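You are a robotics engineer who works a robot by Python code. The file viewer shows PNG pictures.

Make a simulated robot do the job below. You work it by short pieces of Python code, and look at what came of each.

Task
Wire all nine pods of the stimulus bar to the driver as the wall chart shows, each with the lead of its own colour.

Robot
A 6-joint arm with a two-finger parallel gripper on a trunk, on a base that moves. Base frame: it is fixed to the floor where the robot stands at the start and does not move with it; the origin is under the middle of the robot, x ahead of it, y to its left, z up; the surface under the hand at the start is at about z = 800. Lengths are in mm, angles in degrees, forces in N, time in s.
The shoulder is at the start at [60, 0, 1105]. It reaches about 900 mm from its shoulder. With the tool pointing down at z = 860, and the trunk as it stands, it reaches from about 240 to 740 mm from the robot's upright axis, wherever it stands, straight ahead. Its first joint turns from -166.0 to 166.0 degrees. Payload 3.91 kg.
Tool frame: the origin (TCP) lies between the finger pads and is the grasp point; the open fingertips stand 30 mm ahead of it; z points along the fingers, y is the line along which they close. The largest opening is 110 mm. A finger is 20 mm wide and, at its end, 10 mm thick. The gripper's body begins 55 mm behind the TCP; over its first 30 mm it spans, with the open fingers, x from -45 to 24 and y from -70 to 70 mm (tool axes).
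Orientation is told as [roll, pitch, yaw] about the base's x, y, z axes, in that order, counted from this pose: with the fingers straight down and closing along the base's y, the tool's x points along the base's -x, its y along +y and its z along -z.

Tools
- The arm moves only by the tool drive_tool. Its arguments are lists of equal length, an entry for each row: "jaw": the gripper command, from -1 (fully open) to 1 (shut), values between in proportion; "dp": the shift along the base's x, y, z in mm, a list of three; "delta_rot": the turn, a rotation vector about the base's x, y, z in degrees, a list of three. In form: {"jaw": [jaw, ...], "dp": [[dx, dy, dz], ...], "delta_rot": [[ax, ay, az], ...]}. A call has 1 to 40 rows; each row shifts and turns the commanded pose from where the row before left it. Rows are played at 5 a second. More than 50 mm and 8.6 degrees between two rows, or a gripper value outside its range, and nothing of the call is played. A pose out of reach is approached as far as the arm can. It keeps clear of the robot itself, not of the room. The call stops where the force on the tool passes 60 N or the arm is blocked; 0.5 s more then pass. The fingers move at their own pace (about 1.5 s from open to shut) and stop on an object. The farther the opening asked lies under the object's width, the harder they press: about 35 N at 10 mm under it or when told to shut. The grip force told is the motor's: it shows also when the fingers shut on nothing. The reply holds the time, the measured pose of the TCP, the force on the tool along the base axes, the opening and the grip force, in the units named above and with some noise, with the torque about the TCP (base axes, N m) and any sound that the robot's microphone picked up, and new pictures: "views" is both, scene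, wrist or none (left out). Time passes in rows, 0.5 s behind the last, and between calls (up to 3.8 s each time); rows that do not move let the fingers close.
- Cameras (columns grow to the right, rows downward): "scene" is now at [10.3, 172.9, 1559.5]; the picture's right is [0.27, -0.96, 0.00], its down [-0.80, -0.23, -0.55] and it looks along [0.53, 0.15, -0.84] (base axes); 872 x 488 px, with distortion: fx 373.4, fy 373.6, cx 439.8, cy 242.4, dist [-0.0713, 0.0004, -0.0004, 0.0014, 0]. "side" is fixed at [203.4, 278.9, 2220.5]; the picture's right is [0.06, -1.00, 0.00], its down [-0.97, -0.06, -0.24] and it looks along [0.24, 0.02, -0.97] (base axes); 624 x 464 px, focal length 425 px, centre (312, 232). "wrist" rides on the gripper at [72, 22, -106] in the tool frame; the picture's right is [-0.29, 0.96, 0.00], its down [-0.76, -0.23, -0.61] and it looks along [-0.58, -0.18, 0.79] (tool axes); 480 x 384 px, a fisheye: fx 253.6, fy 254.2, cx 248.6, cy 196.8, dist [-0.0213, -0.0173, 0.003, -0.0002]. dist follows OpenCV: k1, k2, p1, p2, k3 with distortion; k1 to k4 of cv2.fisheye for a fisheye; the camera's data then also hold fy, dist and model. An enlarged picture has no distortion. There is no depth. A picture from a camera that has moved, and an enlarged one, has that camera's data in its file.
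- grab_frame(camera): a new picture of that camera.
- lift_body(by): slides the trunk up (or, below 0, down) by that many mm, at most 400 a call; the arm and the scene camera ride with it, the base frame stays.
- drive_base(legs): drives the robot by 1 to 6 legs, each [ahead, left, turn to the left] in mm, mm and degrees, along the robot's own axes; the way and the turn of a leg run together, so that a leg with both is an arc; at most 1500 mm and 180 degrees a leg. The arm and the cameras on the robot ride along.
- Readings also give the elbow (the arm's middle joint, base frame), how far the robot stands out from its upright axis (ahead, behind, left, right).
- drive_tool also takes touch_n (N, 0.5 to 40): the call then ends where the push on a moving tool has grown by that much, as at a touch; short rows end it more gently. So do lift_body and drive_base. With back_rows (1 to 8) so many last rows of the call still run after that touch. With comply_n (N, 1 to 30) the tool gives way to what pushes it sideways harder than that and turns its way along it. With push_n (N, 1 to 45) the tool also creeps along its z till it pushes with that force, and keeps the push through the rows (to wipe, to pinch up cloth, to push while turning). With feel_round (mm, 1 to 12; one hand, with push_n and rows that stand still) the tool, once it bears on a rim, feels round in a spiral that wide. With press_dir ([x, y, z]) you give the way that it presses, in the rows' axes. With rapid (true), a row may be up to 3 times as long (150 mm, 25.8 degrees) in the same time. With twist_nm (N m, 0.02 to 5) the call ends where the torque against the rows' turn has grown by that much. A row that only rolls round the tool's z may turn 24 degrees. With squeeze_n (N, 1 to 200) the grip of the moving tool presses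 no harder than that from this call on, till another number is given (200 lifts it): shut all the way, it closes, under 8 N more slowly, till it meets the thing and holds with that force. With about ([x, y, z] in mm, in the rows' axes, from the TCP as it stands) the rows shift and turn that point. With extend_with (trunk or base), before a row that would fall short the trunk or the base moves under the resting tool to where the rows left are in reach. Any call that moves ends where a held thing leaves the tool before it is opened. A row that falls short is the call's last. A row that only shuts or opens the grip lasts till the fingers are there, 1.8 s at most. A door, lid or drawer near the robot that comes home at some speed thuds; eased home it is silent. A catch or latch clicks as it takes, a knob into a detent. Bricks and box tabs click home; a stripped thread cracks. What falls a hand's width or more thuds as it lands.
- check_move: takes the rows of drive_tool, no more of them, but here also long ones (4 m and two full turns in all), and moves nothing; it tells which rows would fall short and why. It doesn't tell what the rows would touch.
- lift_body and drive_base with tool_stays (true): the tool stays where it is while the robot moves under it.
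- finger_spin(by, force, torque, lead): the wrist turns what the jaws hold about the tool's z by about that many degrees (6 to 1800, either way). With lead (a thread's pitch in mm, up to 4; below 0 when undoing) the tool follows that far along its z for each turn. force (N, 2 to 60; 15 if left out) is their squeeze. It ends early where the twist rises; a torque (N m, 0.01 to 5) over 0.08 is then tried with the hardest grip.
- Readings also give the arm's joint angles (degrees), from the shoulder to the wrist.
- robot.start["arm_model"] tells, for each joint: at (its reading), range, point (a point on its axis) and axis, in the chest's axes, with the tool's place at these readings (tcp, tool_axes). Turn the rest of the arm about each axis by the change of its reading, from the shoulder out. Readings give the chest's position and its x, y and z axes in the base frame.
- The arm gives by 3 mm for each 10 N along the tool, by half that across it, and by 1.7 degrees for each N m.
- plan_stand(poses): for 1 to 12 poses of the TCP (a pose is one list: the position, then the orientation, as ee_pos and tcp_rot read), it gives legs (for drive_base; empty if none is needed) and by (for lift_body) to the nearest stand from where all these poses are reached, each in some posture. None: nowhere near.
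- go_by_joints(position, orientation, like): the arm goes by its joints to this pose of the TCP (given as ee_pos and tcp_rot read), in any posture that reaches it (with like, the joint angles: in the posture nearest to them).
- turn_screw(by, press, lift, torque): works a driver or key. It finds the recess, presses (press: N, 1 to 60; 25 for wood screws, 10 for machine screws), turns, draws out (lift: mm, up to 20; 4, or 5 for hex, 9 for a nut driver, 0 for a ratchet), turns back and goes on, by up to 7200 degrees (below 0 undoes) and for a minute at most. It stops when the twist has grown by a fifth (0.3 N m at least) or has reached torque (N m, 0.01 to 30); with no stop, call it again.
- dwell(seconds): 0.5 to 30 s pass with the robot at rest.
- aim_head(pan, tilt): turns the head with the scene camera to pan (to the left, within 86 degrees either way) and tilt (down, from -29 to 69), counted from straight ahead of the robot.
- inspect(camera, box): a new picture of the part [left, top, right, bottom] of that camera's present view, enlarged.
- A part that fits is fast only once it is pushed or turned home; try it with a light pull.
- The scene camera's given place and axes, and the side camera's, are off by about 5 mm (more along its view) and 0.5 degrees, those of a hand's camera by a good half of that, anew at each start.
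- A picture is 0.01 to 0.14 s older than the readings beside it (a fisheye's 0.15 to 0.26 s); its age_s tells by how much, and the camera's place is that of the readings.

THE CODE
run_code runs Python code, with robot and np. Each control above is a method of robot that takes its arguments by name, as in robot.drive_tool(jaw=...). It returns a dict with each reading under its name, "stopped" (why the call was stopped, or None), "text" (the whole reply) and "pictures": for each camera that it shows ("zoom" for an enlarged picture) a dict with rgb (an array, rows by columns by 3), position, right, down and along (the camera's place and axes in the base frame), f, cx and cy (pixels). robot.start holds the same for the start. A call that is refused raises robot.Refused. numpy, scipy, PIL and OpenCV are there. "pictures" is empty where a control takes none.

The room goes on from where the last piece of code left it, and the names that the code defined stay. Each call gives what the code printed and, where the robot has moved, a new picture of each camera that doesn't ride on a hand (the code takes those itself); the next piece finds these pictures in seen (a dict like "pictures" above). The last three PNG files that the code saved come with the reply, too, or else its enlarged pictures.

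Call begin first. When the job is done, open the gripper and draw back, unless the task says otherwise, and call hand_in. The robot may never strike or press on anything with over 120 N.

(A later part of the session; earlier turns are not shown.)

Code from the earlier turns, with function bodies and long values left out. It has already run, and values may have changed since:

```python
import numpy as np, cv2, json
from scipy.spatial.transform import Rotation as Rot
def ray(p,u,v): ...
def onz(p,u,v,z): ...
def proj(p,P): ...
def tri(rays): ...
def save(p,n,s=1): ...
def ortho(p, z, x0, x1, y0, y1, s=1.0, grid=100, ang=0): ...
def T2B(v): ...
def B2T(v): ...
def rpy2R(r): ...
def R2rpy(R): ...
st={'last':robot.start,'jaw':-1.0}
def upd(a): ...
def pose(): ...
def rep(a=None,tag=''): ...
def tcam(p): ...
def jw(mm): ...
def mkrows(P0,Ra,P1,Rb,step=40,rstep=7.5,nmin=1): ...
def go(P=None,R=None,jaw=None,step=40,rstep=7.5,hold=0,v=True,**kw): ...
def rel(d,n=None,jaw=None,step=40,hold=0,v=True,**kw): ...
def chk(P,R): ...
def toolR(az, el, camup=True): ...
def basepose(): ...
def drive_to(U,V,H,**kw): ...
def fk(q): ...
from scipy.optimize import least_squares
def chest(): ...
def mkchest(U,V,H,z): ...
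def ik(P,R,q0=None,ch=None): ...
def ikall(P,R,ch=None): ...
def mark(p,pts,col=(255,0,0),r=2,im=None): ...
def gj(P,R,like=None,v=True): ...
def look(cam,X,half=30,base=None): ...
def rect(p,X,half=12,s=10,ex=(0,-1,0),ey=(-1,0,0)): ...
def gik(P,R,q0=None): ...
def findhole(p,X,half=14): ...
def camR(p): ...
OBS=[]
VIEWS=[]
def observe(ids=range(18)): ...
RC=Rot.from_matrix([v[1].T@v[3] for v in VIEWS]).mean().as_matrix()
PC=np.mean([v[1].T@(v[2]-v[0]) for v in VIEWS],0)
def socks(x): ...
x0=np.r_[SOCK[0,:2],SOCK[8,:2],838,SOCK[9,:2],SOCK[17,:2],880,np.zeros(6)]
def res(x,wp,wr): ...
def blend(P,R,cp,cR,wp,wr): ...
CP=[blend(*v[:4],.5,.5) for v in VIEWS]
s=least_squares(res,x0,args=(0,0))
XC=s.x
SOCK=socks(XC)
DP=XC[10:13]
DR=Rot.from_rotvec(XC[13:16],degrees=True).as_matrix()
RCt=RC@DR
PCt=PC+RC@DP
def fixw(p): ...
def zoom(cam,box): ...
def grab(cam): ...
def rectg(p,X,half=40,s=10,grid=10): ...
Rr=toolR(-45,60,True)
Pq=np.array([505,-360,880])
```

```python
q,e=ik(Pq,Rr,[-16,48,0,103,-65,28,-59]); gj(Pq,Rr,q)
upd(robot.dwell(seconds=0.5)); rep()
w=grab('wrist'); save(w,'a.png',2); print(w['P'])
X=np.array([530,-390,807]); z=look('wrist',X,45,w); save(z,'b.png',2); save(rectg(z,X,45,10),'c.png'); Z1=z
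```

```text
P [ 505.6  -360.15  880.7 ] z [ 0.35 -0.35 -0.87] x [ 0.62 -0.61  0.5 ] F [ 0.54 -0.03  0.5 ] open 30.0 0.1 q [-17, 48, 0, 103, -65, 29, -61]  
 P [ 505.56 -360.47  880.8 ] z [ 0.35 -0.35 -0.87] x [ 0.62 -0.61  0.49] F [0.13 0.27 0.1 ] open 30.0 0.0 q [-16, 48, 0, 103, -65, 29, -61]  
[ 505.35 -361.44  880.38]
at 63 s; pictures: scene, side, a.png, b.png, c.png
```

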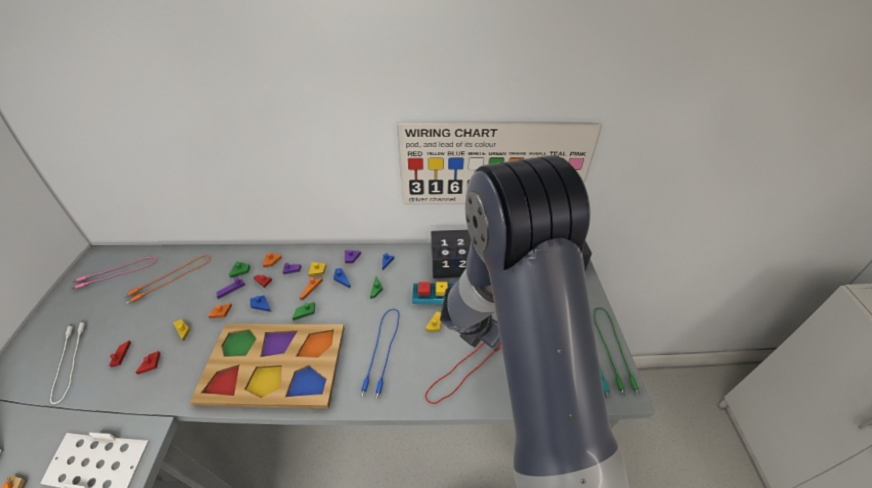

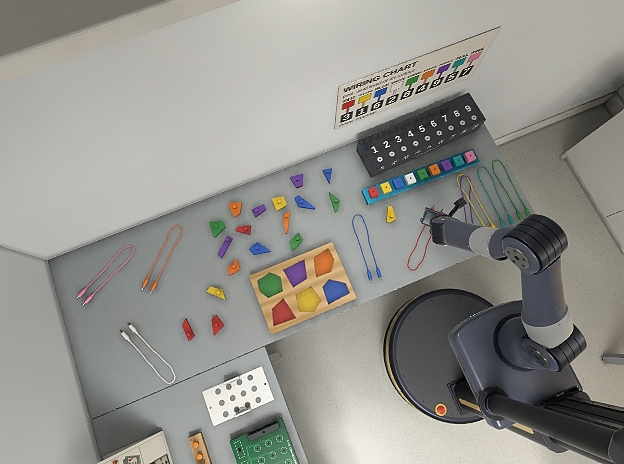

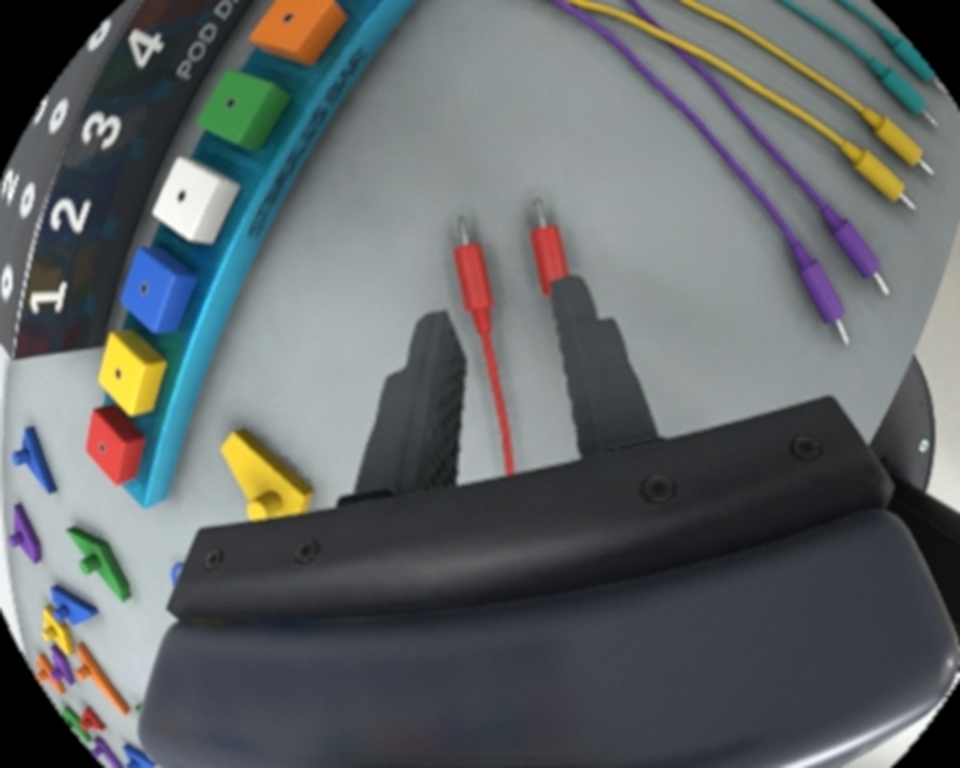

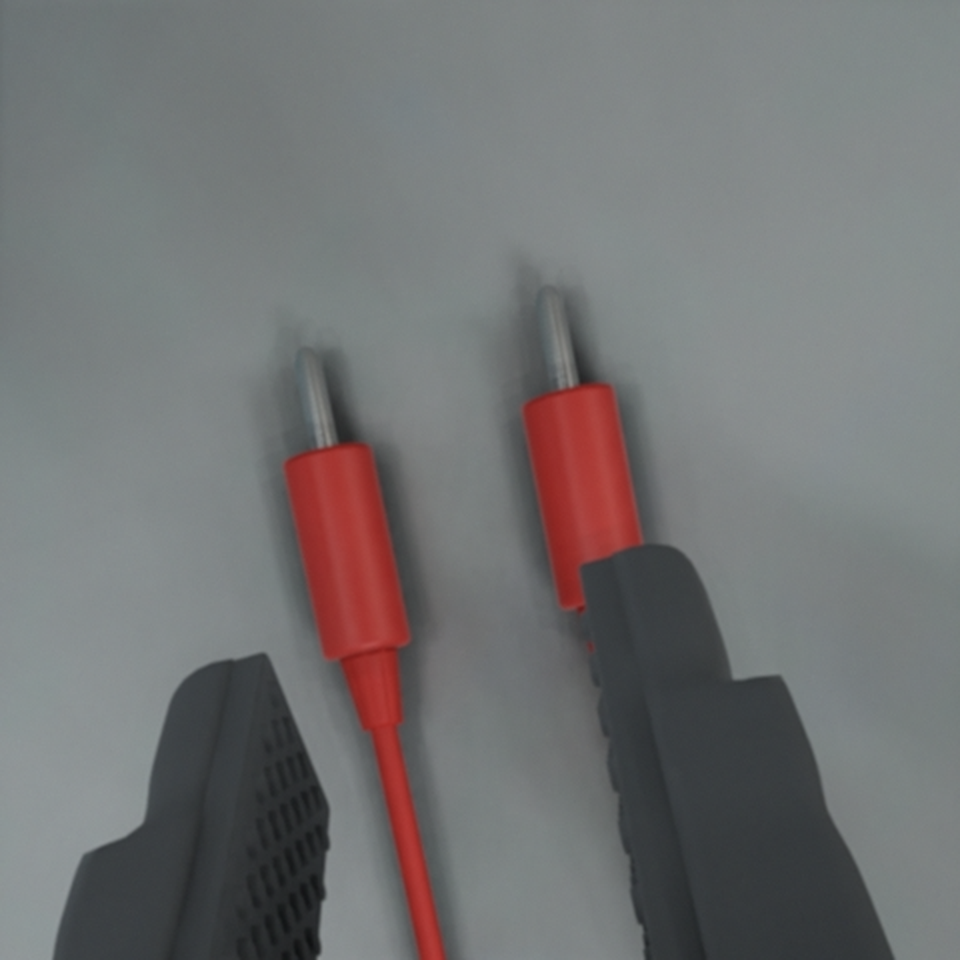

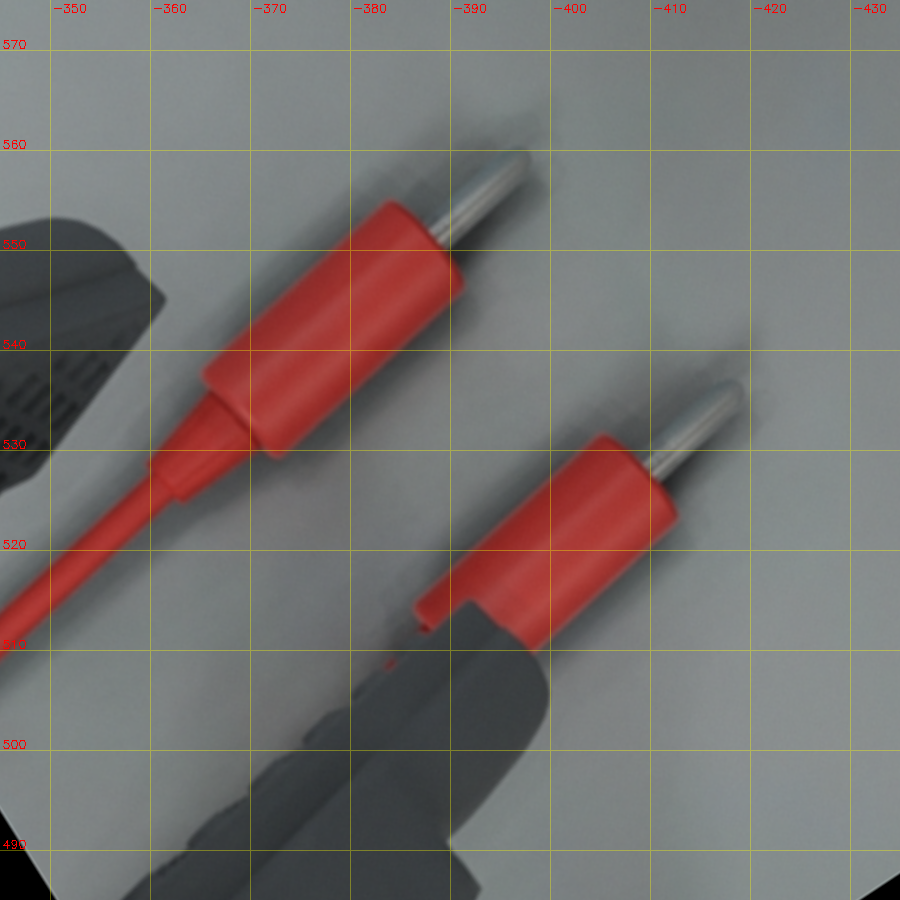

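```python
HUE={'red':(0,9),'orange':(12,7),'yellow':(25,8),'green':(62,16),'teal':(91,10),'blue':(111,10),'purple':(135,14),'pink':(168,11)}
def cmask(im,col):
    h=cv2.cvtColor(cv2.GaussianBlur(im,(0,0),1.0),cv2.COLOR_RGB2HSV).astype(int)
    if col=='white':
        g=h[...,2]; bg=np.median(g); return ((g>bg+18)&(h[...,1]<45)).astype(np.uint8)
    c,d=HUE[col]; dh=np.abs((h[...,0]-c+90)%180-90)
    return ((dh<=d)&(h[...,1]>(55 if col=='pink' else 85))&(h[...,2]>45)).astype(np.uint8)
ZT=800.0; RB=5.7
def findplugs(p,X,col,half=45,z=None,show='c.png'):
    s=8; X=np.array([X[0],X[1],ZT+RB if z is None else z]); im,P=rect(p,X,half,s); m=cmask(im,col)
    m=cv2.morphologyEx(m,cv2.MORPH_CLOSE,np.ones((7,7),np.uint8))
    k=cv2.getStructuringElement(cv2.MORPH_ELLIPSE,(int(8.5*s)|1,)*2); mo=cv2.morphologyEx(m,cv2.MORPH_OPEN,k)
    n,lab=cv2.connectedComponents(mo); out=[]; vis=rectg(p,X,half,s)
    for i in range(1,n):
        pts=P[lab==i][:,:2]
        if len(pts)/s/s<120: continue
        c=pts.mean(0); ev,E=np.linalg.eigh(np.cov(pts.T)); d=E[:,1]
        allp=P[m>0][:,:2]
        for it in range(2):
            nn=np.array([-d[1],d[0]]); a=(allp-c)@d; b=(allp-c)@nn
            rows=[]
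            for t in np.arange(-9,9.1,1):
                sel=(np.abs(a-t)<0.5)&(np.abs(b)<9)
                if sel.sum()>20: rows.append((t,(np.percentile(b[sel],3)+np.percentile(b[sel],97))/2,np.ptp(b[sel])))
            rows=np.array(rows); kk,bb=np.polyfit(rows[:,0],rows[:,1],1); c=c+nn*bb; d=d+nn*kk; d/=np.linalg.norm(d)
        nn=np.array([-d[1],d[0]]); a=(allp-c)@d; b=(allp-c)@nn
        if ((a>15)&(a<24)&(np.abs(b)<4)).sum()>((a<-15)&(a>-24)&(np.abs(b)<4)).sum(): d=-d;a=-a
        sel=(np.abs(b)>3.9)&(np.abs(b)<5.2)&(np.abs(a)<18); a0,a1=np.percentile(a[sel],[1,99])
        c=c+d*(a0+a1)/2
        o=dict(c=np.r_[c,X[2]],az=float(np.degrees(np.arctan2(d[1],d[0]))),L=a1-a0,W=float(np.median(rows[:,2])))
        out.append(o); print('plug',o['c'],'az %.1f L %.1f W %.1f'%(o['az'],o['L'],o['W']))
        px=lambda Q:(int((X[1]-Q[1]+half)*s),int((X[0]-Q[0]+half)*s))
        cv2.polylines(vis,[np.array([px(c+d*u+nn*v) for u,v in[(13,5.7),(13,-5.7),(-13,-5.7),(-13,5.7)]])],True,(0,255,255),1); cv2.line(vis,px(c),px(c+27*d),(0,255,255),1)
    if show: save(vis,show)
    return out
pl=findplugs(Z1,[530,-390],'red')
HAND=np.array([(sx*10,sy*20,30) for sx in(1,-1) for sy in(1,-1)]+[(x,y,z) for x in(-24,24) for y in(-70,70) for z in(-55,-105)]+[(-48,y,z) for y in(-25,25) for z in(-65,-105)]+[(92,22,-108),(80,22,-96),(80,40,-105),(80,5,-105),(85,22,-128)],float)
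def interp(wps,step=20,rstep=6):
    out=[wps[0]]
    for (P0,Ra),(P1,Rb) in zip(wps[:-1],wps[1:]):
        P0=np.array(P0,float);P1=np.array(P1,float); rv=Rot.from_matrix(Rb@Ra.T).as_rotvec()
        n=int(max(1,np.ceil(np.linalg.norm(P1-P0)/step),np.ceil(np.degrees(np.linalg.norm(rv))/rstep)))
        out+=[(P0+(P1-P0)*k/n,Rot.from_rotvec(rv*k/n).as_matrix()@Ra) for k in range(1,n+1)]
    return out
def plan(wps,q0=None,ch=None,v=True):
    ps=interp(wps,30,8); q=np.array(st['last']['joint angles'] if q0 is None else q0); Q=[];E=[]
    for P,R in ps:
        q,e=ik(P,R,q,ch); Q.append(q);E.append(e)
    Q=np.array(Q); H=np.array([P+HAND@R.T for P,R in ps])
    r=dict(err=max(E),q6=np.abs(Q[:,5]).min(),jump=np.abs(np.diff(Q,axis=0)).max(),q=Q[-1],low=H[:,4:,2].min(),umax=H[...,0].max(),Q=Q)
    if v: print('err %.1f min|q6| %.0f jump %.0f lowbody %.0f umax %.0f'%(r['err'],r['q6'],r['jump'],r['low'],r['umax']),'min',Q.min(0).round(),'max',Q.max(0).round(),'end',Q[-1].round())
    return r
def pickpose(c,az,th=40,back=4.5,lift=0.0,zc=None):
    R=toolR(az,th,True); p=np.array([np.cos(np.radians(az)),np.sin(np.radians(az)),0])
    C=np.array([c[0],c[1],(ZT if zc is None else zc)+lift])-back*p
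    return C-R@np.array([-10,0,30]),R
Pp,Rp=pickpose(pl[0]['c'],pl[0]['az'])
print(Pp,ikall(Pp,Rp))
for az in(0,25,-25):
  for i in(0,11):
    Ri=toolR(az,50,False); print(az,i,ikall(SOCK[i]+[0,0,17.5]-Ri@np.array([-4,0,28]),Ri))
```

```text
plug [ 542.21 -378.26  805.7 ] az -47.5 L 26.6 W 12.2
plug [ 519.   -399.83  805.7 ] az -47.5 L 26.2 W 12.0
[ 527.98 -362.74  826.94] [array([-22.87,  64.52,   0.  ,  97.74, -94.21,  46.21, -23.33]), array([-22.88,  64.53,   0.  ,  97.72,  85.81, -46.2 , 156.65])]
0 0 [array([-22.26,  60.29,   0.  ,  79.8 , -82.04,  14.05,  98.99]), array([-22.26,  60.29,   0.  ,  79.79,  98.06, -14.04, -81.11])]
0 11 [array([ -4.1 ,  61.81,   0.  ,  66.24, -11.58,  12.24,  14.27])]
25 0 [array([-14.56,  59.72,   0.  ,  81.29, -85.46,  -6.9 ,  77.2 ]), array([ -14.57,   59.72,    0.  ,   81.28,   94.35,    6.91, -102.61])]
25 11 [array([   2.53,   63.48,    0.  ,   62.5 , -133.52,  -24.47,  114.23]), array([  2.52,  63.47,   0.  ,  62.51,  46.45,  24.48, -65.73])]
-25 0 [array([-28.12,  64.16,   0.  ,  70.14, -61.62,  35.6 , 101.71]), array([-28.12,  64.17,   0.  ,  70.12, 118.42, -35.59, -78.33])]
-25 11 [array([-10.44,  64.52,   0.  ,  60.18, -48.23,  29.74,  72.56]), array([ -10.44,   64.53,    0.  ,   60.15,  131.82,  -29.73, -107.49])]
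at 63 s; pictures: c.png
```

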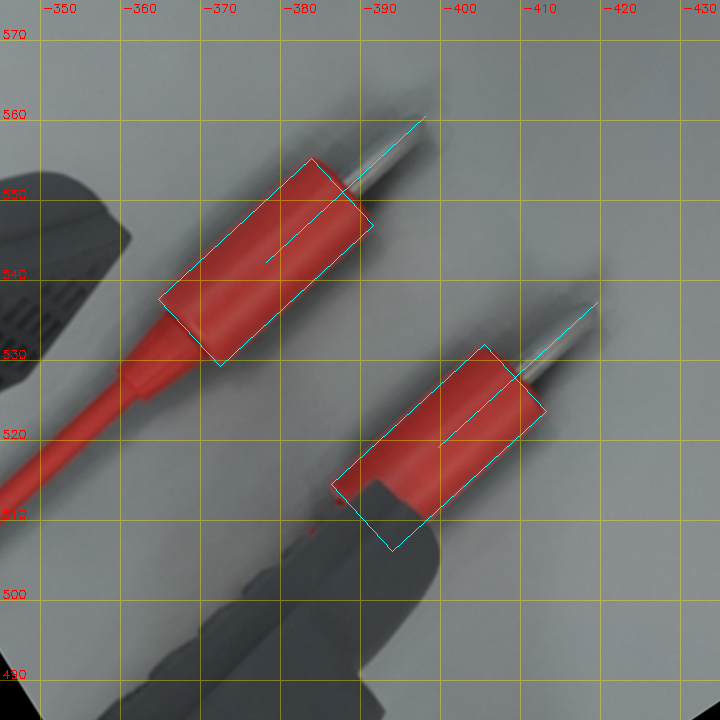

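```python
def follow(wps,jaw=None,step=20,rstep=6,hold=0,v=True,**kw):
    if jaw is not None: st['jaw']=jaw
    ps=interp([pose()]+list(wps),step,rstep)
    dp=[T2B(np.array(b[0])-a[0]).tolist() for a,b in zip(ps[:-1],ps[1:])]+[[0,0,0]]*hold
    dr=[T2B(Rot.from_matrix(b[1]@a[1].T).as_rotvec(degrees=True)).tolist() for a,b in zip(ps[:-1],ps[1:])]+[[0,0,0]]*hold
    for i in range(0,len(dp),40):
        a=upd(robot.drive_tool(jaw=[st['jaw']]*len(dp[i:i+40]),dp=dp[i:i+40],delta_rot=dr[i:i+40],**kw))
        if a['stopped']: break
    if v: rep(a)
    return a
up=np.array([0,0,1.])
h=Pp+np.array([0,0,25])-10*Rp[:,2]
plan([pose(),(h,Rp)])
follow([(h,Rp)],jaw=jw(21),hold=2)
w=grab('wrist'); z=look('wrist',pl[0]['c'],40,w); save(z,'b.png',1.5); print(z['P'],h)
pl2=findplugs(z,pl[0]['c'],'red',30)
```

```text
err 0.0 min|q6| 29 jump 15 lowbody 863 umax 557 min [-24.  48.   0. 100. -91.  29. -61.] max [-16.  59.   0. 103. -65.  46. -27.] end [-24.  59.   0. 100. -91.  46. -27.]
 P [ 522.01 -355.02  857.  ] z [ 0.52 -0.57 -0.64] x [ 0.43 -0.47  0.77] F [-0.04 -0.31 -0.1 ] open 21.2 0.2 q [-24, 60, 0, 100, -91, 47, -26]  
[ 522.81 -356.21  856.62] [ 522.8  -357.09  858.37]
plug [ 542.7  -378.18  805.7 ] az -47.9 L 28.1 W 12.2
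plug [ 518.54 -399.57  805.7 ] az 144.9 L 21.4 W 9.7
at 65 s; pictures: scene, side, b.png, c.png
```

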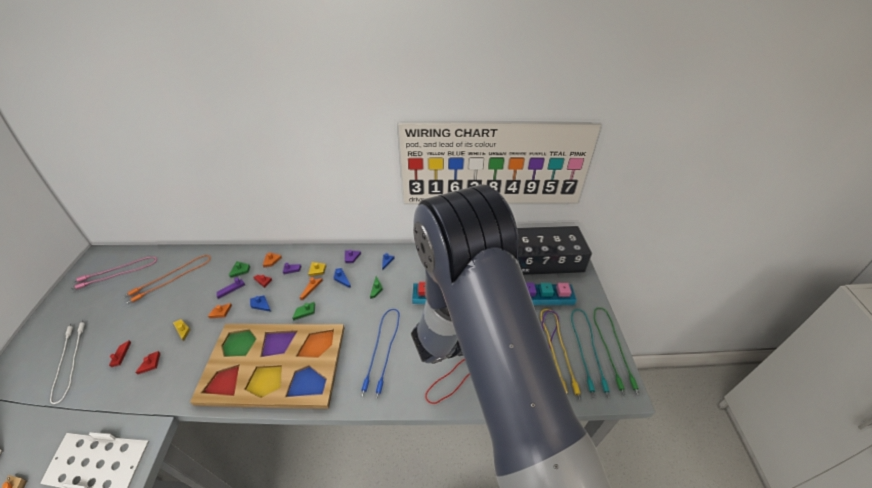

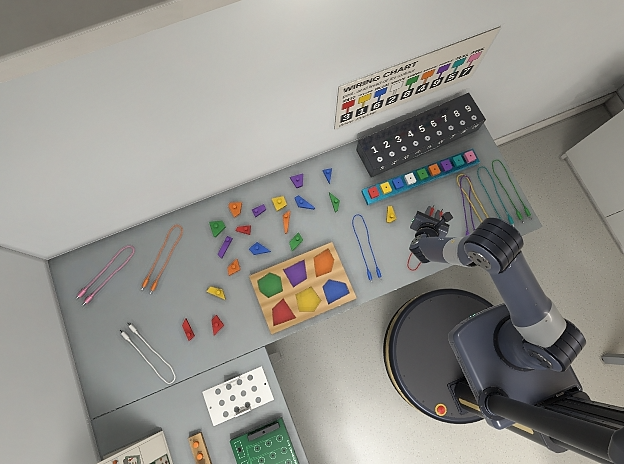

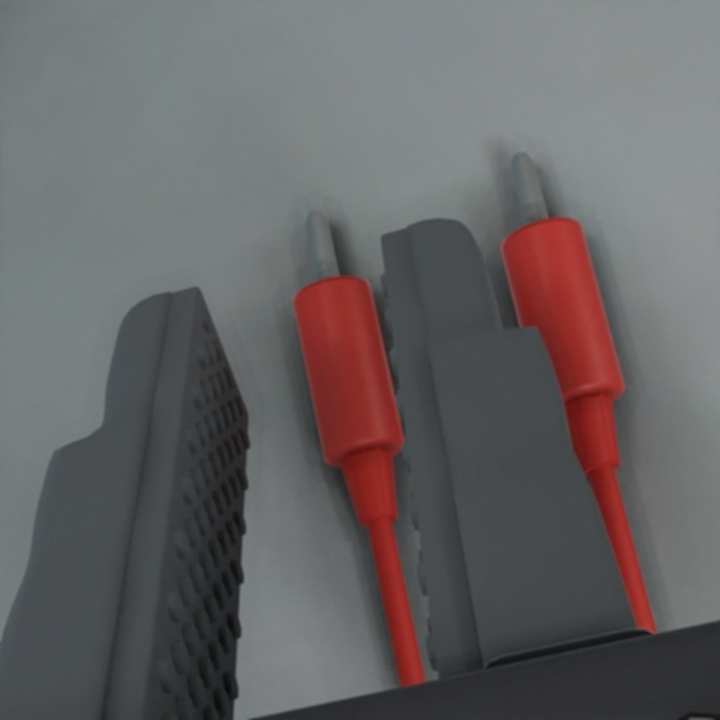

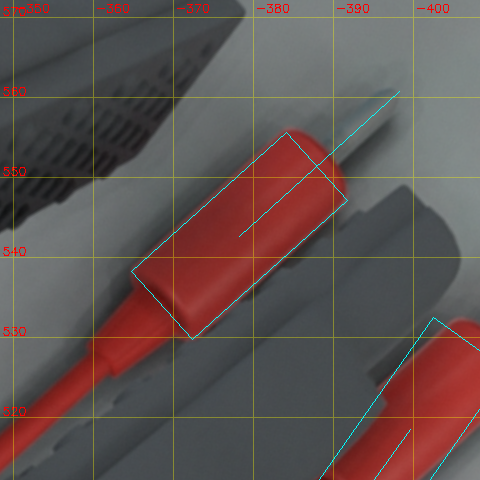

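```python
RB=6.0
Pp,Rp=pickpose(pl2[0]['c'],pl2[0]['az'])
d=Pp+[0,0,10]-z['P']; rel(d,step=10,hold=1)
w=grab('wrist'); print(w['P'],Pp)
a=rel([0,0,-15],n=15,touch_n=3); print(a['text'])
a=upd(robot.dwell(seconds=0.6)); rep()
w=grab('wrist'); print(w['P'],'corner',w['P']+w['R']@[-10,0,30]); z=look('wrist',pl[0]['c'],30,w); save(z,'b.png',1.5)
```

```text
P [ 527.49 -363.5   838.  ] z [ 0.52 -0.57 -0.64] x [ 0.43 -0.47  0.77] F [ 0.27 -0.35 -0.1 ] open 21.2 0.1 q [-23, 63, 0, 98, -94, 47, -24]  
[ 527.87 -363.53  838.49] [ 528.59 -362.56  826.94]
 P [ 527.18 -363.46  827.  ] z [ 0.52 -0.57 -0.64] x [ 0.43 -0.47  0.77] F [-0.22 -0.23  0.  ] open 21.2 0.1 q [-23, 65, 0, 98, -94, 47, -23] STOP stopped in row 14: the force on the tool changed by as much as was asked; the commanded pose now lies on the row's line, as far along as the tool got
t: 69.0
ee_pos: [632.3, -101.1, 827.0]
tcp_rot: [-0.1, 50.5, 157.9]
force: [-0.1, -0.3, 0.0]
ft_torque: [0.0, 0.0, 0.03]
opening: 21.2
gripper_force: 0.1
joint angles: [-23.1, 64.7, 0.0, 97.7, -94.3, 46.8, -22.9]
elbow: [438.6, -97.4, 1290.4]
joints allow a turn about the tool's z of: [190.0, -150.0]
trunk travel left (down, up): [-545.0, 45.0]
robot x, y, heading: [165.6, -358.7, 25.0]
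stands out: [561.0, 296.0, 296.0, 296.0]
chest position: [173.0, -356.1, 1104.1]
chest axes: [[0.9047, 0.426, -0.0009], [-0.426, 0.9047, -0.0009], [0.0004, 0.0012, 1.0]]
head pan, tilt: [-0.1, 41.9]
stopped in row 14: the force on the tool changed by as much as was asked; the commanded pose now lies on the row's line, as far along as the tool got
 P [ 527.31 -363.42  827.2 ] z [ 0.52 -0.57 -0.64] x [ 0.43 -0.47  0.77] F [-0.01  0.45  0.1 ] open 21.2 0.0 q [-23, 65, 0, 98, -94, 47, -23]  
[ 528.   -364.14  827.54] corner [ 539.33 -376.55  800.76]
at 70 s; pictures: scene, side, b.png
```

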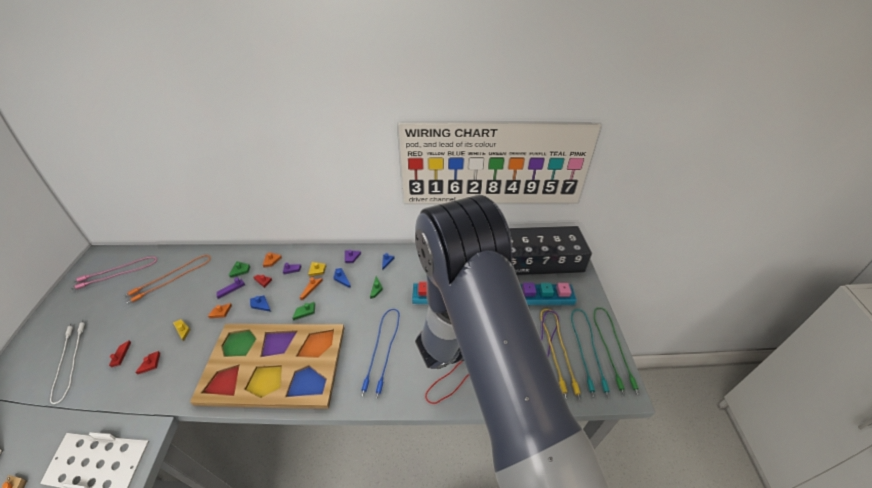

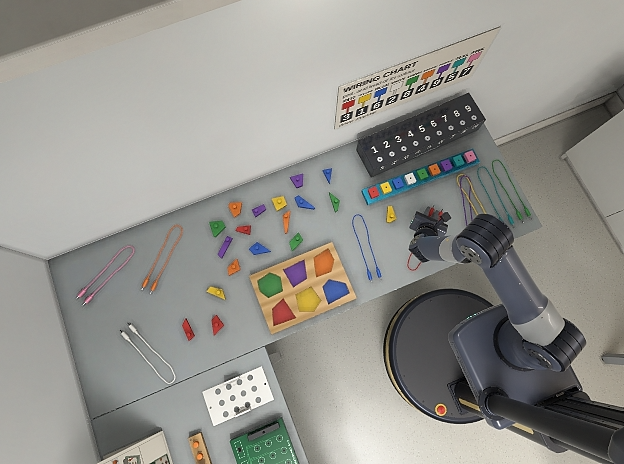

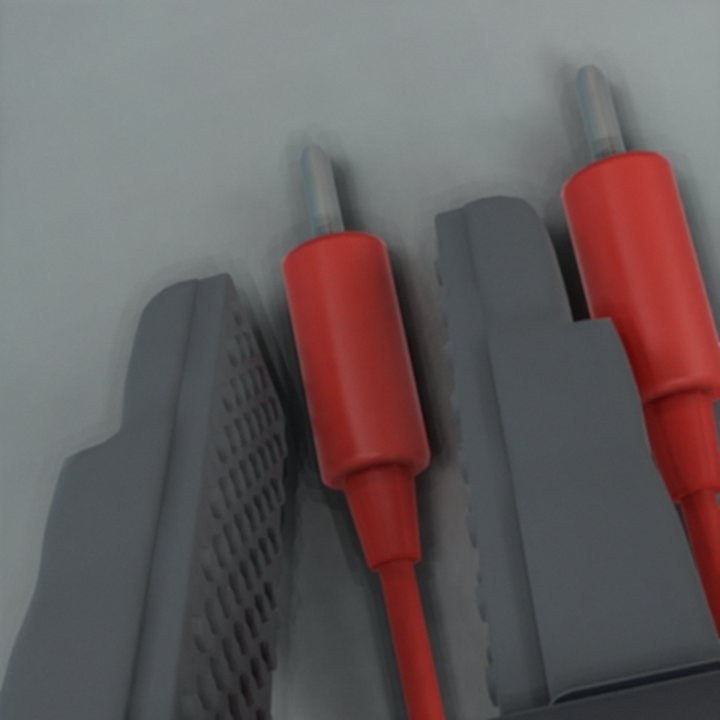

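```python
a=rel([0,0,0.3],jaw=1,hold=4)
w=grab('wrist'); z0=look('wrist',pl[0]['c'],30,w); save(z0,'a.png',1.5)
a=rel([0,0,40],step=8,hold=1)
w=grab('wrist'); z=look('wrist',w['P']+w['R']@[0,0,32],30,w); save(z,'b.png',1.5)
z=zoom('side',[380,180,480,280]); save(z,'c.png',1.3)
```

```text
P [ 528.47 -362.86  827.2 ] z [ 0.52 -0.57 -0.64] x [ 0.43 -0.47  0.77] F [ 0.01 -0.45  1.  ] open 10.5 34.5 q [-23, 65, 0, 98, -94, 47, -23]  
 P [ 527.25 -362.61  867.5 ] z [ 0.52 -0.57 -0.64] x [ 0.43 -0.47  0.77] F [0.44 0.23 0.2 ] open 10.5 35.2 q [-23, 58, 0, 100, -91, 47, -28]
at 72 s; pictures: scene, side, a.png, b.png, c.png
```

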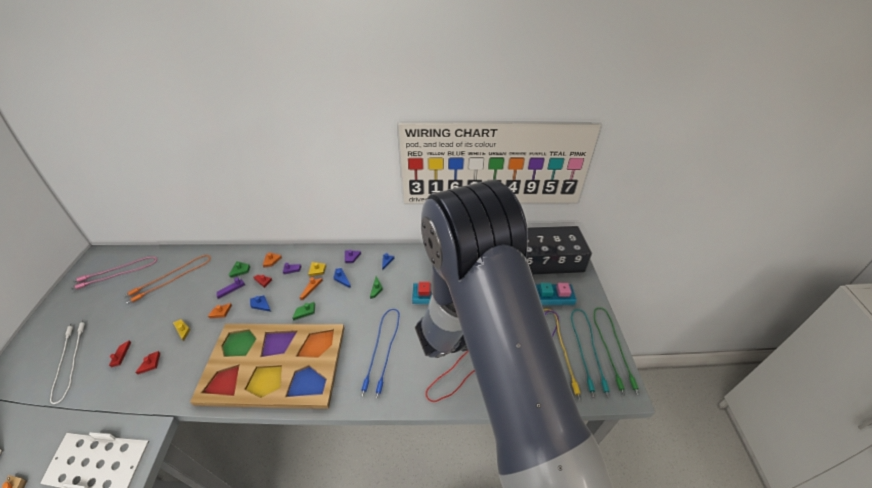

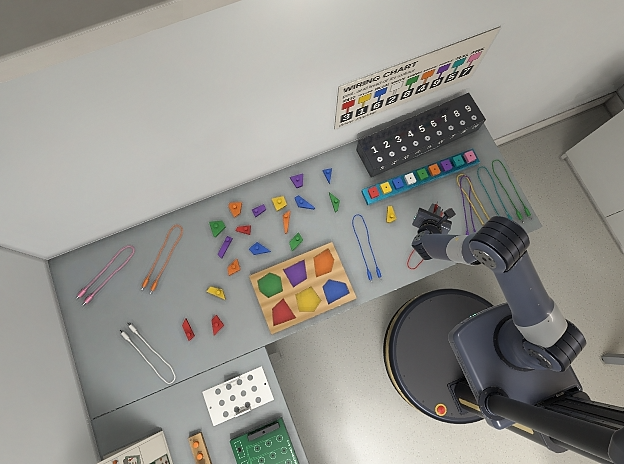

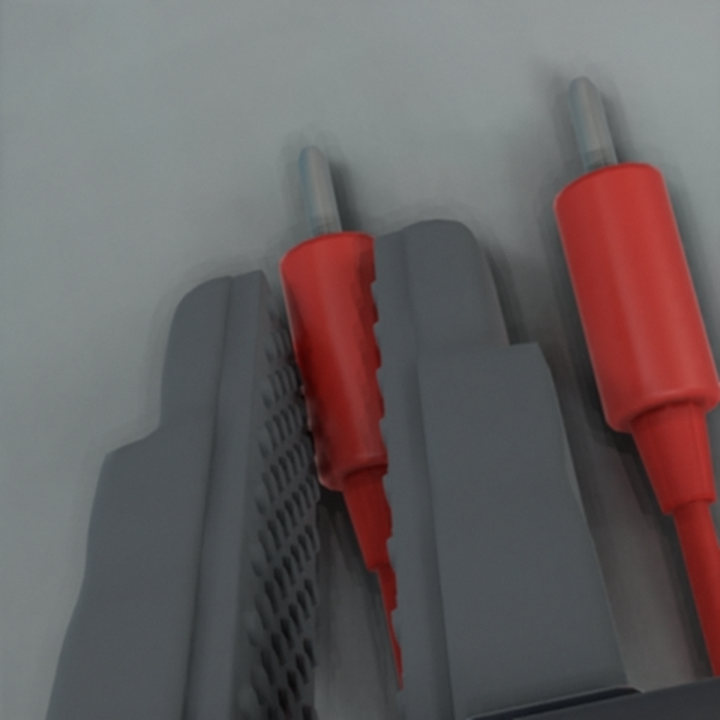

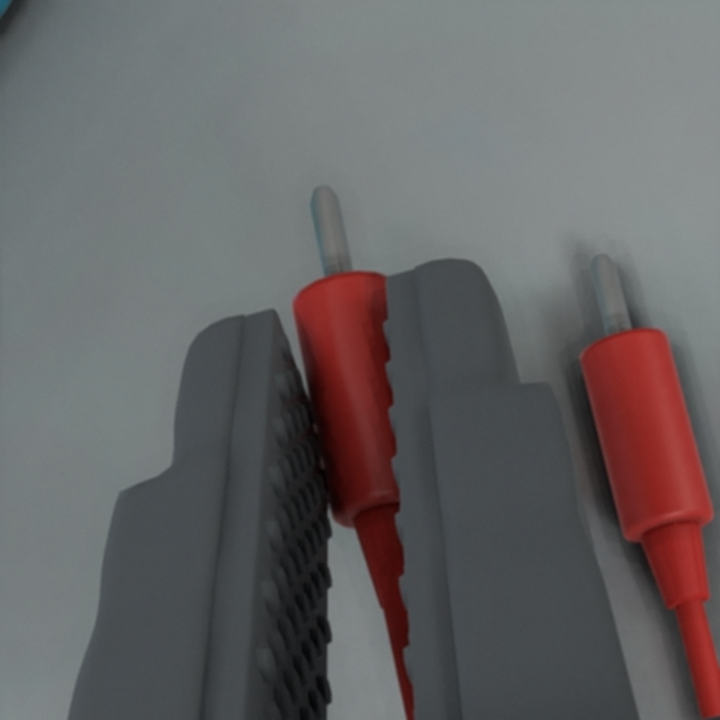

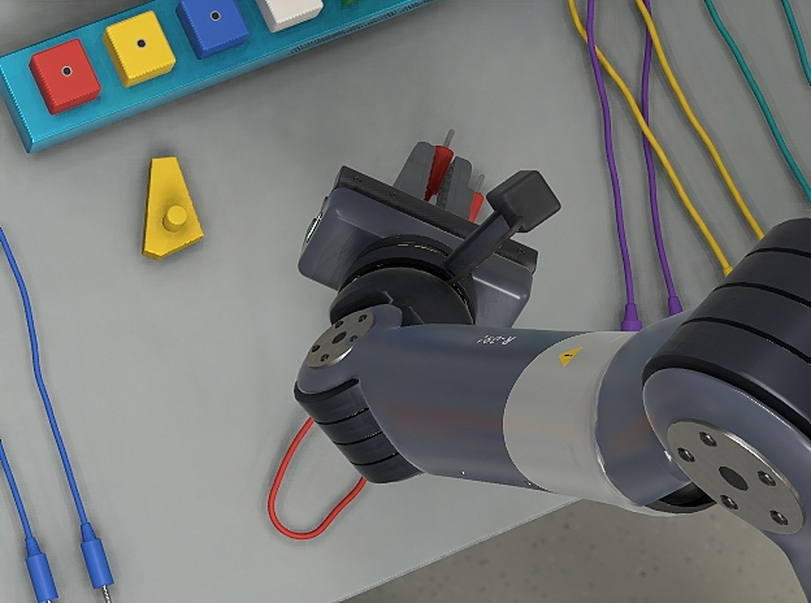

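```python
def rollz(R,deg): return R@Rot.from_euler('z',deg,degrees=True).as_matrix()
TIP=np.array([14.5,0,49.9]); AX=np.array([np.sin(np.radians(40)),0,np.cos(np.radians(40))])
def inspose(X,az,tip=None,ax=None):
    tip=TIP if tip is None else tip; ax=AX if ax is None else ax
    el=90-np.degrees(np.arctan2(ax[0],ax[2])); R=toolR(az,el,False)
    return np.array(X,float)-R@tip,R
Pi,Ri=inspose(SOCK[0]+[0,0,25],-25)
P,R=pose()
for sg in(1,-1):
    wps=[(P+[10,20,40],R),(np.array([580,-270,930]),rollz(toolR(-36,45,True),sg*90)),(Pi+[-10,0,15],Ri)]
    plan([pose()]+wps)
```

```text
err 0.0 min|q6| 38 jump 7 lowbody 872 umax 677 min [-29.  51.   0.  73. -91.  38. -38.] max [-23.  58.   0. 100. -57.  48.  97.] end [-29.  57.   0.  73. -57.  38.  97.]
err 93.4 min|q6| 11 jump 10 lowbody 872 umax 677 min [ -29.   51.    0.   87. -152.   11. -172.] max [-19.  58.   0. 100. -72.  48. -28.] end [ -19.   54.    0.   90. -152.   11. -172.]
at 72 s; pictures: none, as the robot has not moved
```

```python
wps=[(P+[10,20,40],R),(np.array([580,-270,930]),rollz(toolR(-36,45,True),90)),(Pi+[-10,0,15],Ri)]
follow(wps,step=15,rstep=6,hold=2)
w=grab('wrist'); save(w,'a.png',1.5); z=look('wrist',w['P']+w['R']@TIP-[0,0,15],40,w); save(mark(z,[z['P']+z['R']@TIP,SOCK[0]]),'b.png',1.5)
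save(zoom('side',[340,140,480,280]),'c.png',1.3)
```

```text
P [ 645.38 -201.36  925.8 ] z [ 0.58 -0.28 -0.76] x [-0.69  0.32 -0.65] F [ 0.53  0.41 -0.2 ] open 10.5 35.3 q [-29, 58, 0, 73, -58, 38, 97]
at 80 s; pictures: scene, side, a.png, b.png, c.png
```

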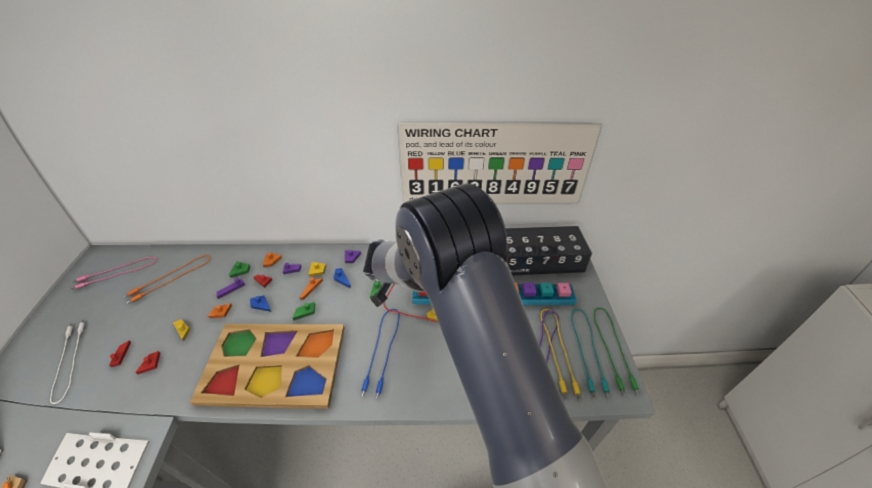

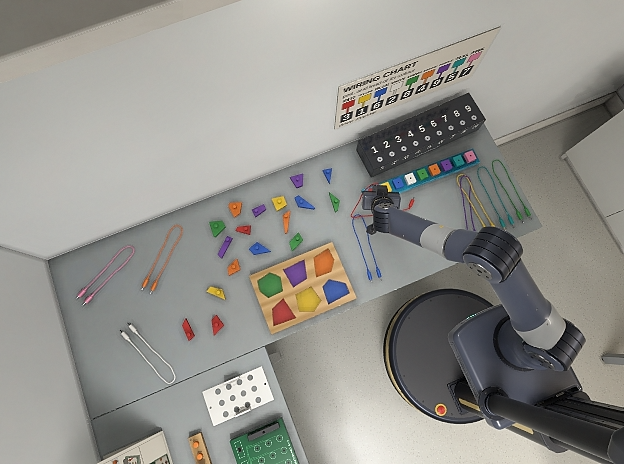

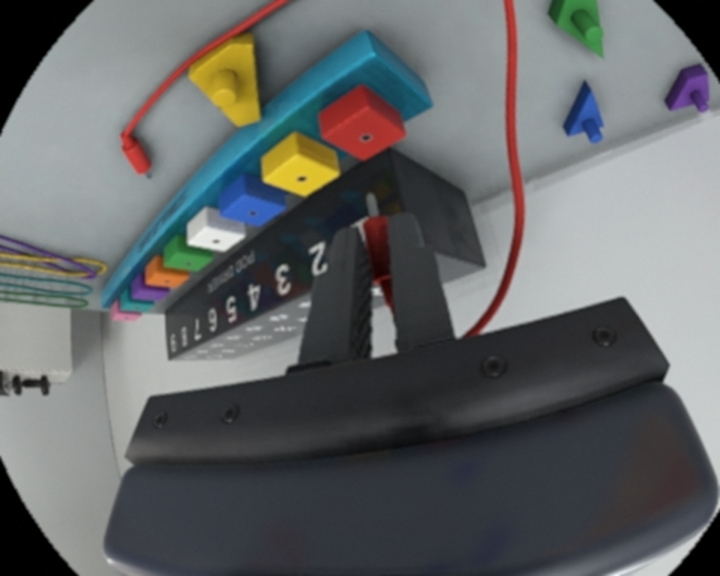

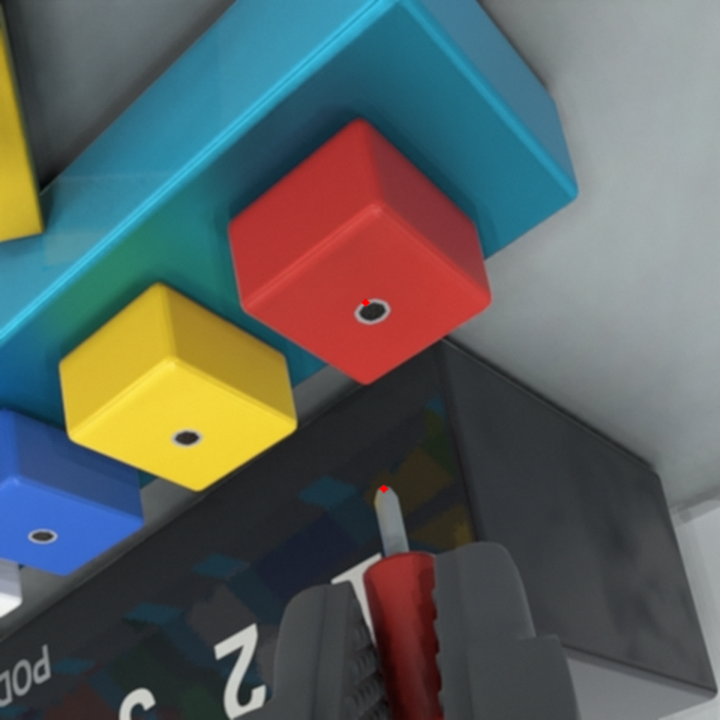

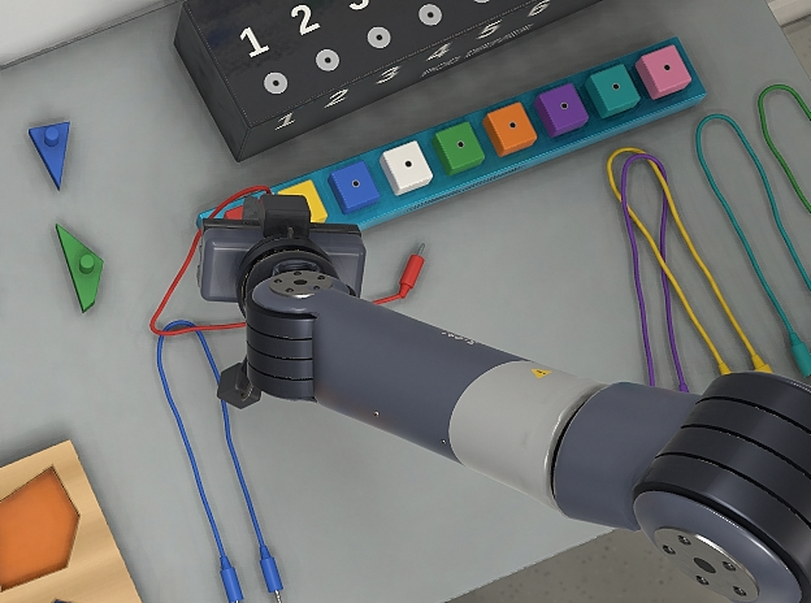

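```python
def aim(i,show='b.png',half=22):
    w=grab('wrist'); tip=w['P']+w['R']@TIP
    z=look('wrist',(tip+SOCK[i])/2,half,w); X,s,im=findhole(z,SOCK[i],8)
    tip=z['P']+z['R']@TIP; ax=z['R']@AX
    print('hole',X,round(s,2),'tip',tip,'off',X-tip,'ax',ax)
    if show:
        im=mark(z,[tip,tip-14*ax,tip-40*ax],r=1); im=mark(z,[X],(0,255,0),1,im); im=mark(z,[[tip[0],tip[1],X[2]]],(255,255,0),1,im)
        save(im[::-1,::-1].copy(),show,1.5)
    return X-tip,s
d,s=aim(0)
rel(d+[0,0,5],step=8,hold=2)
d,s=aim(0)
```

```text
hole [ 675.75 -212.41  840.12] 0.96 tip [ 664.7  -210.29  878.54] off [ 11.05  -2.13 -38.42] ax [ 0. -0. -1.]
 P [ 656.35 -204.38  892.8 ] z [ 0.58 -0.27 -0.76] x [-0.69  0.32 -0.65] F [-0.    0.22 -0.2 ] open 10.5 35.3 q [-28, 62, 0, 70, -60, 36, 99]  
hole [ 673.75 -212.81  840.12] 0.95 tip [ 674.82 -213.57  846.14] off [-1.08  0.76 -6.03] ax [ 0. -0. -1.]
at 81 s; pictures: scene, side, b.png
```

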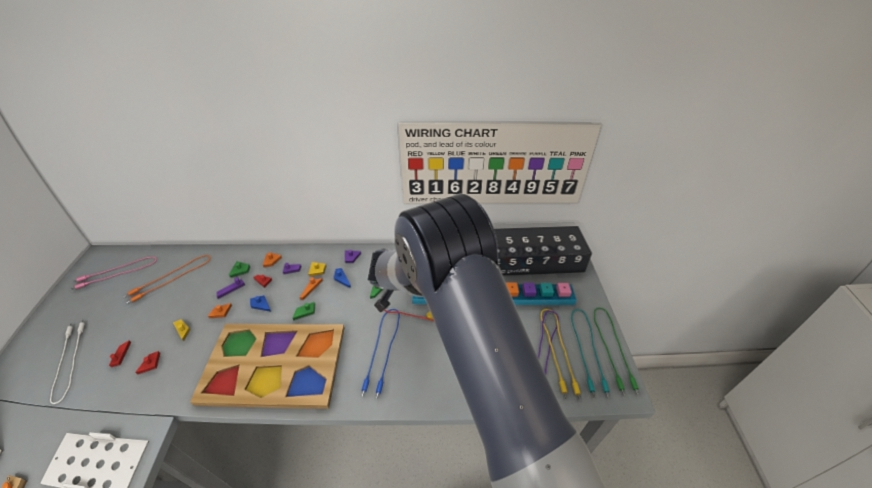

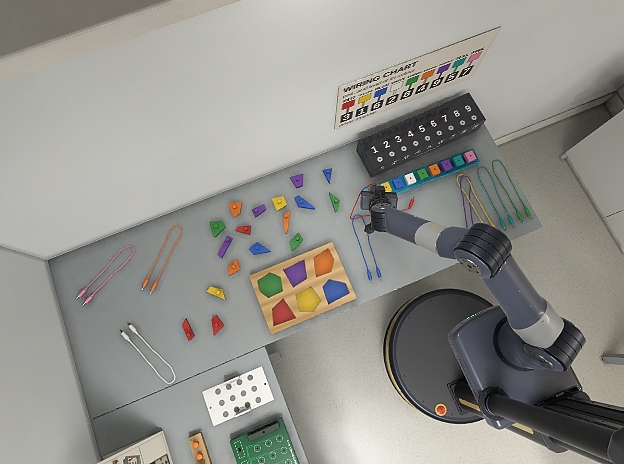

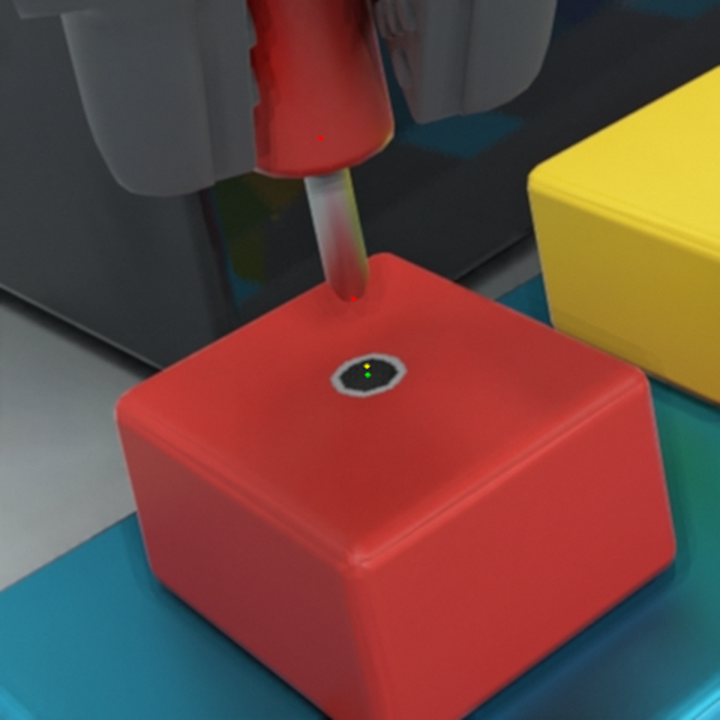

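```python
def aim(i,show='b.png',half=22):
    w=grab('wrist'); tip=w['P']+w['R']@TIP
    z=look('wrist',(tip+SOCK[i])/2,half,w); X,s,im=findhole(z,SOCK[i],8)
    d=X-z['position']; d/=np.linalg.norm(d); X=z['position']+d*((SOCK[i]-z['position'])@d)
    tip=z['P']+z['R']@TIP; ax=z['R']@AX
    print('hole',X,round(s,2),'tip',tip,'off',X-tip,'ax',ax)
    if show:
        im=mark(z,[tip,tip-14*ax,tip-40*ax],r=1); im=mark(z,[X],(0,255,0),1,im); im=mark(z,[[tip[0],tip[1],X[2]]],(255,255,0),1,im)
        save(im[::-1,::-1].copy(),show,1.5)
    return X-tip,s
d,s=aim(0)
rel(d+[0,0,2],step=3,hold=1)
d,s=aim(0,'a.png')
a=rel([0,0,-12],n=12,touch_n=4)
d,s=aim(0,'b.png')
```

```text
hole [ 672.95 -212.3   840.68] 0.95 tip [ 674.82 -213.57  846.14] off [-1.88  1.27 -5.47] ax [ 0. -0. -1.]
 P [ 655.22 -203.73  889.8 ] z [ 0.58 -0.28 -0.76] x [-0.69  0.32 -0.65] F [-0.09  0.04 -0.1 ] open 10.5 35.5 q [-28, 63, 0, 71, -61, 36, 100]  
hole [ 673.65 -211.54  841.04] 0.94 tip [ 674.13 -213.03  842.24] off [-0.48  1.5  -1.2 ] ax [ 0.   -0.01 -1.  ]
 P [ 652.88 -203.05  887.8 ] z [ 0.58 -0.27 -0.76] x [-0.69  0.32 -0.65] F [0.61 0.82 0.4 ] open 10.5 34.6 q [-28, 63, 0, 71, -61, 36, 101] STOP stopped in row 7: the force on the tool changed by as much as was asked; the commanded pose now lies on the row's line, as far along as the tool got
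hole [ 673.75 -211.62  841.32] 0.82 tip [ 672.93 -212.01  839.91] off [0.82 0.4  1.4 ] ax [ 0. -0. -1.]
at 84 s; pictures: scene, side, a.png, b.png
```

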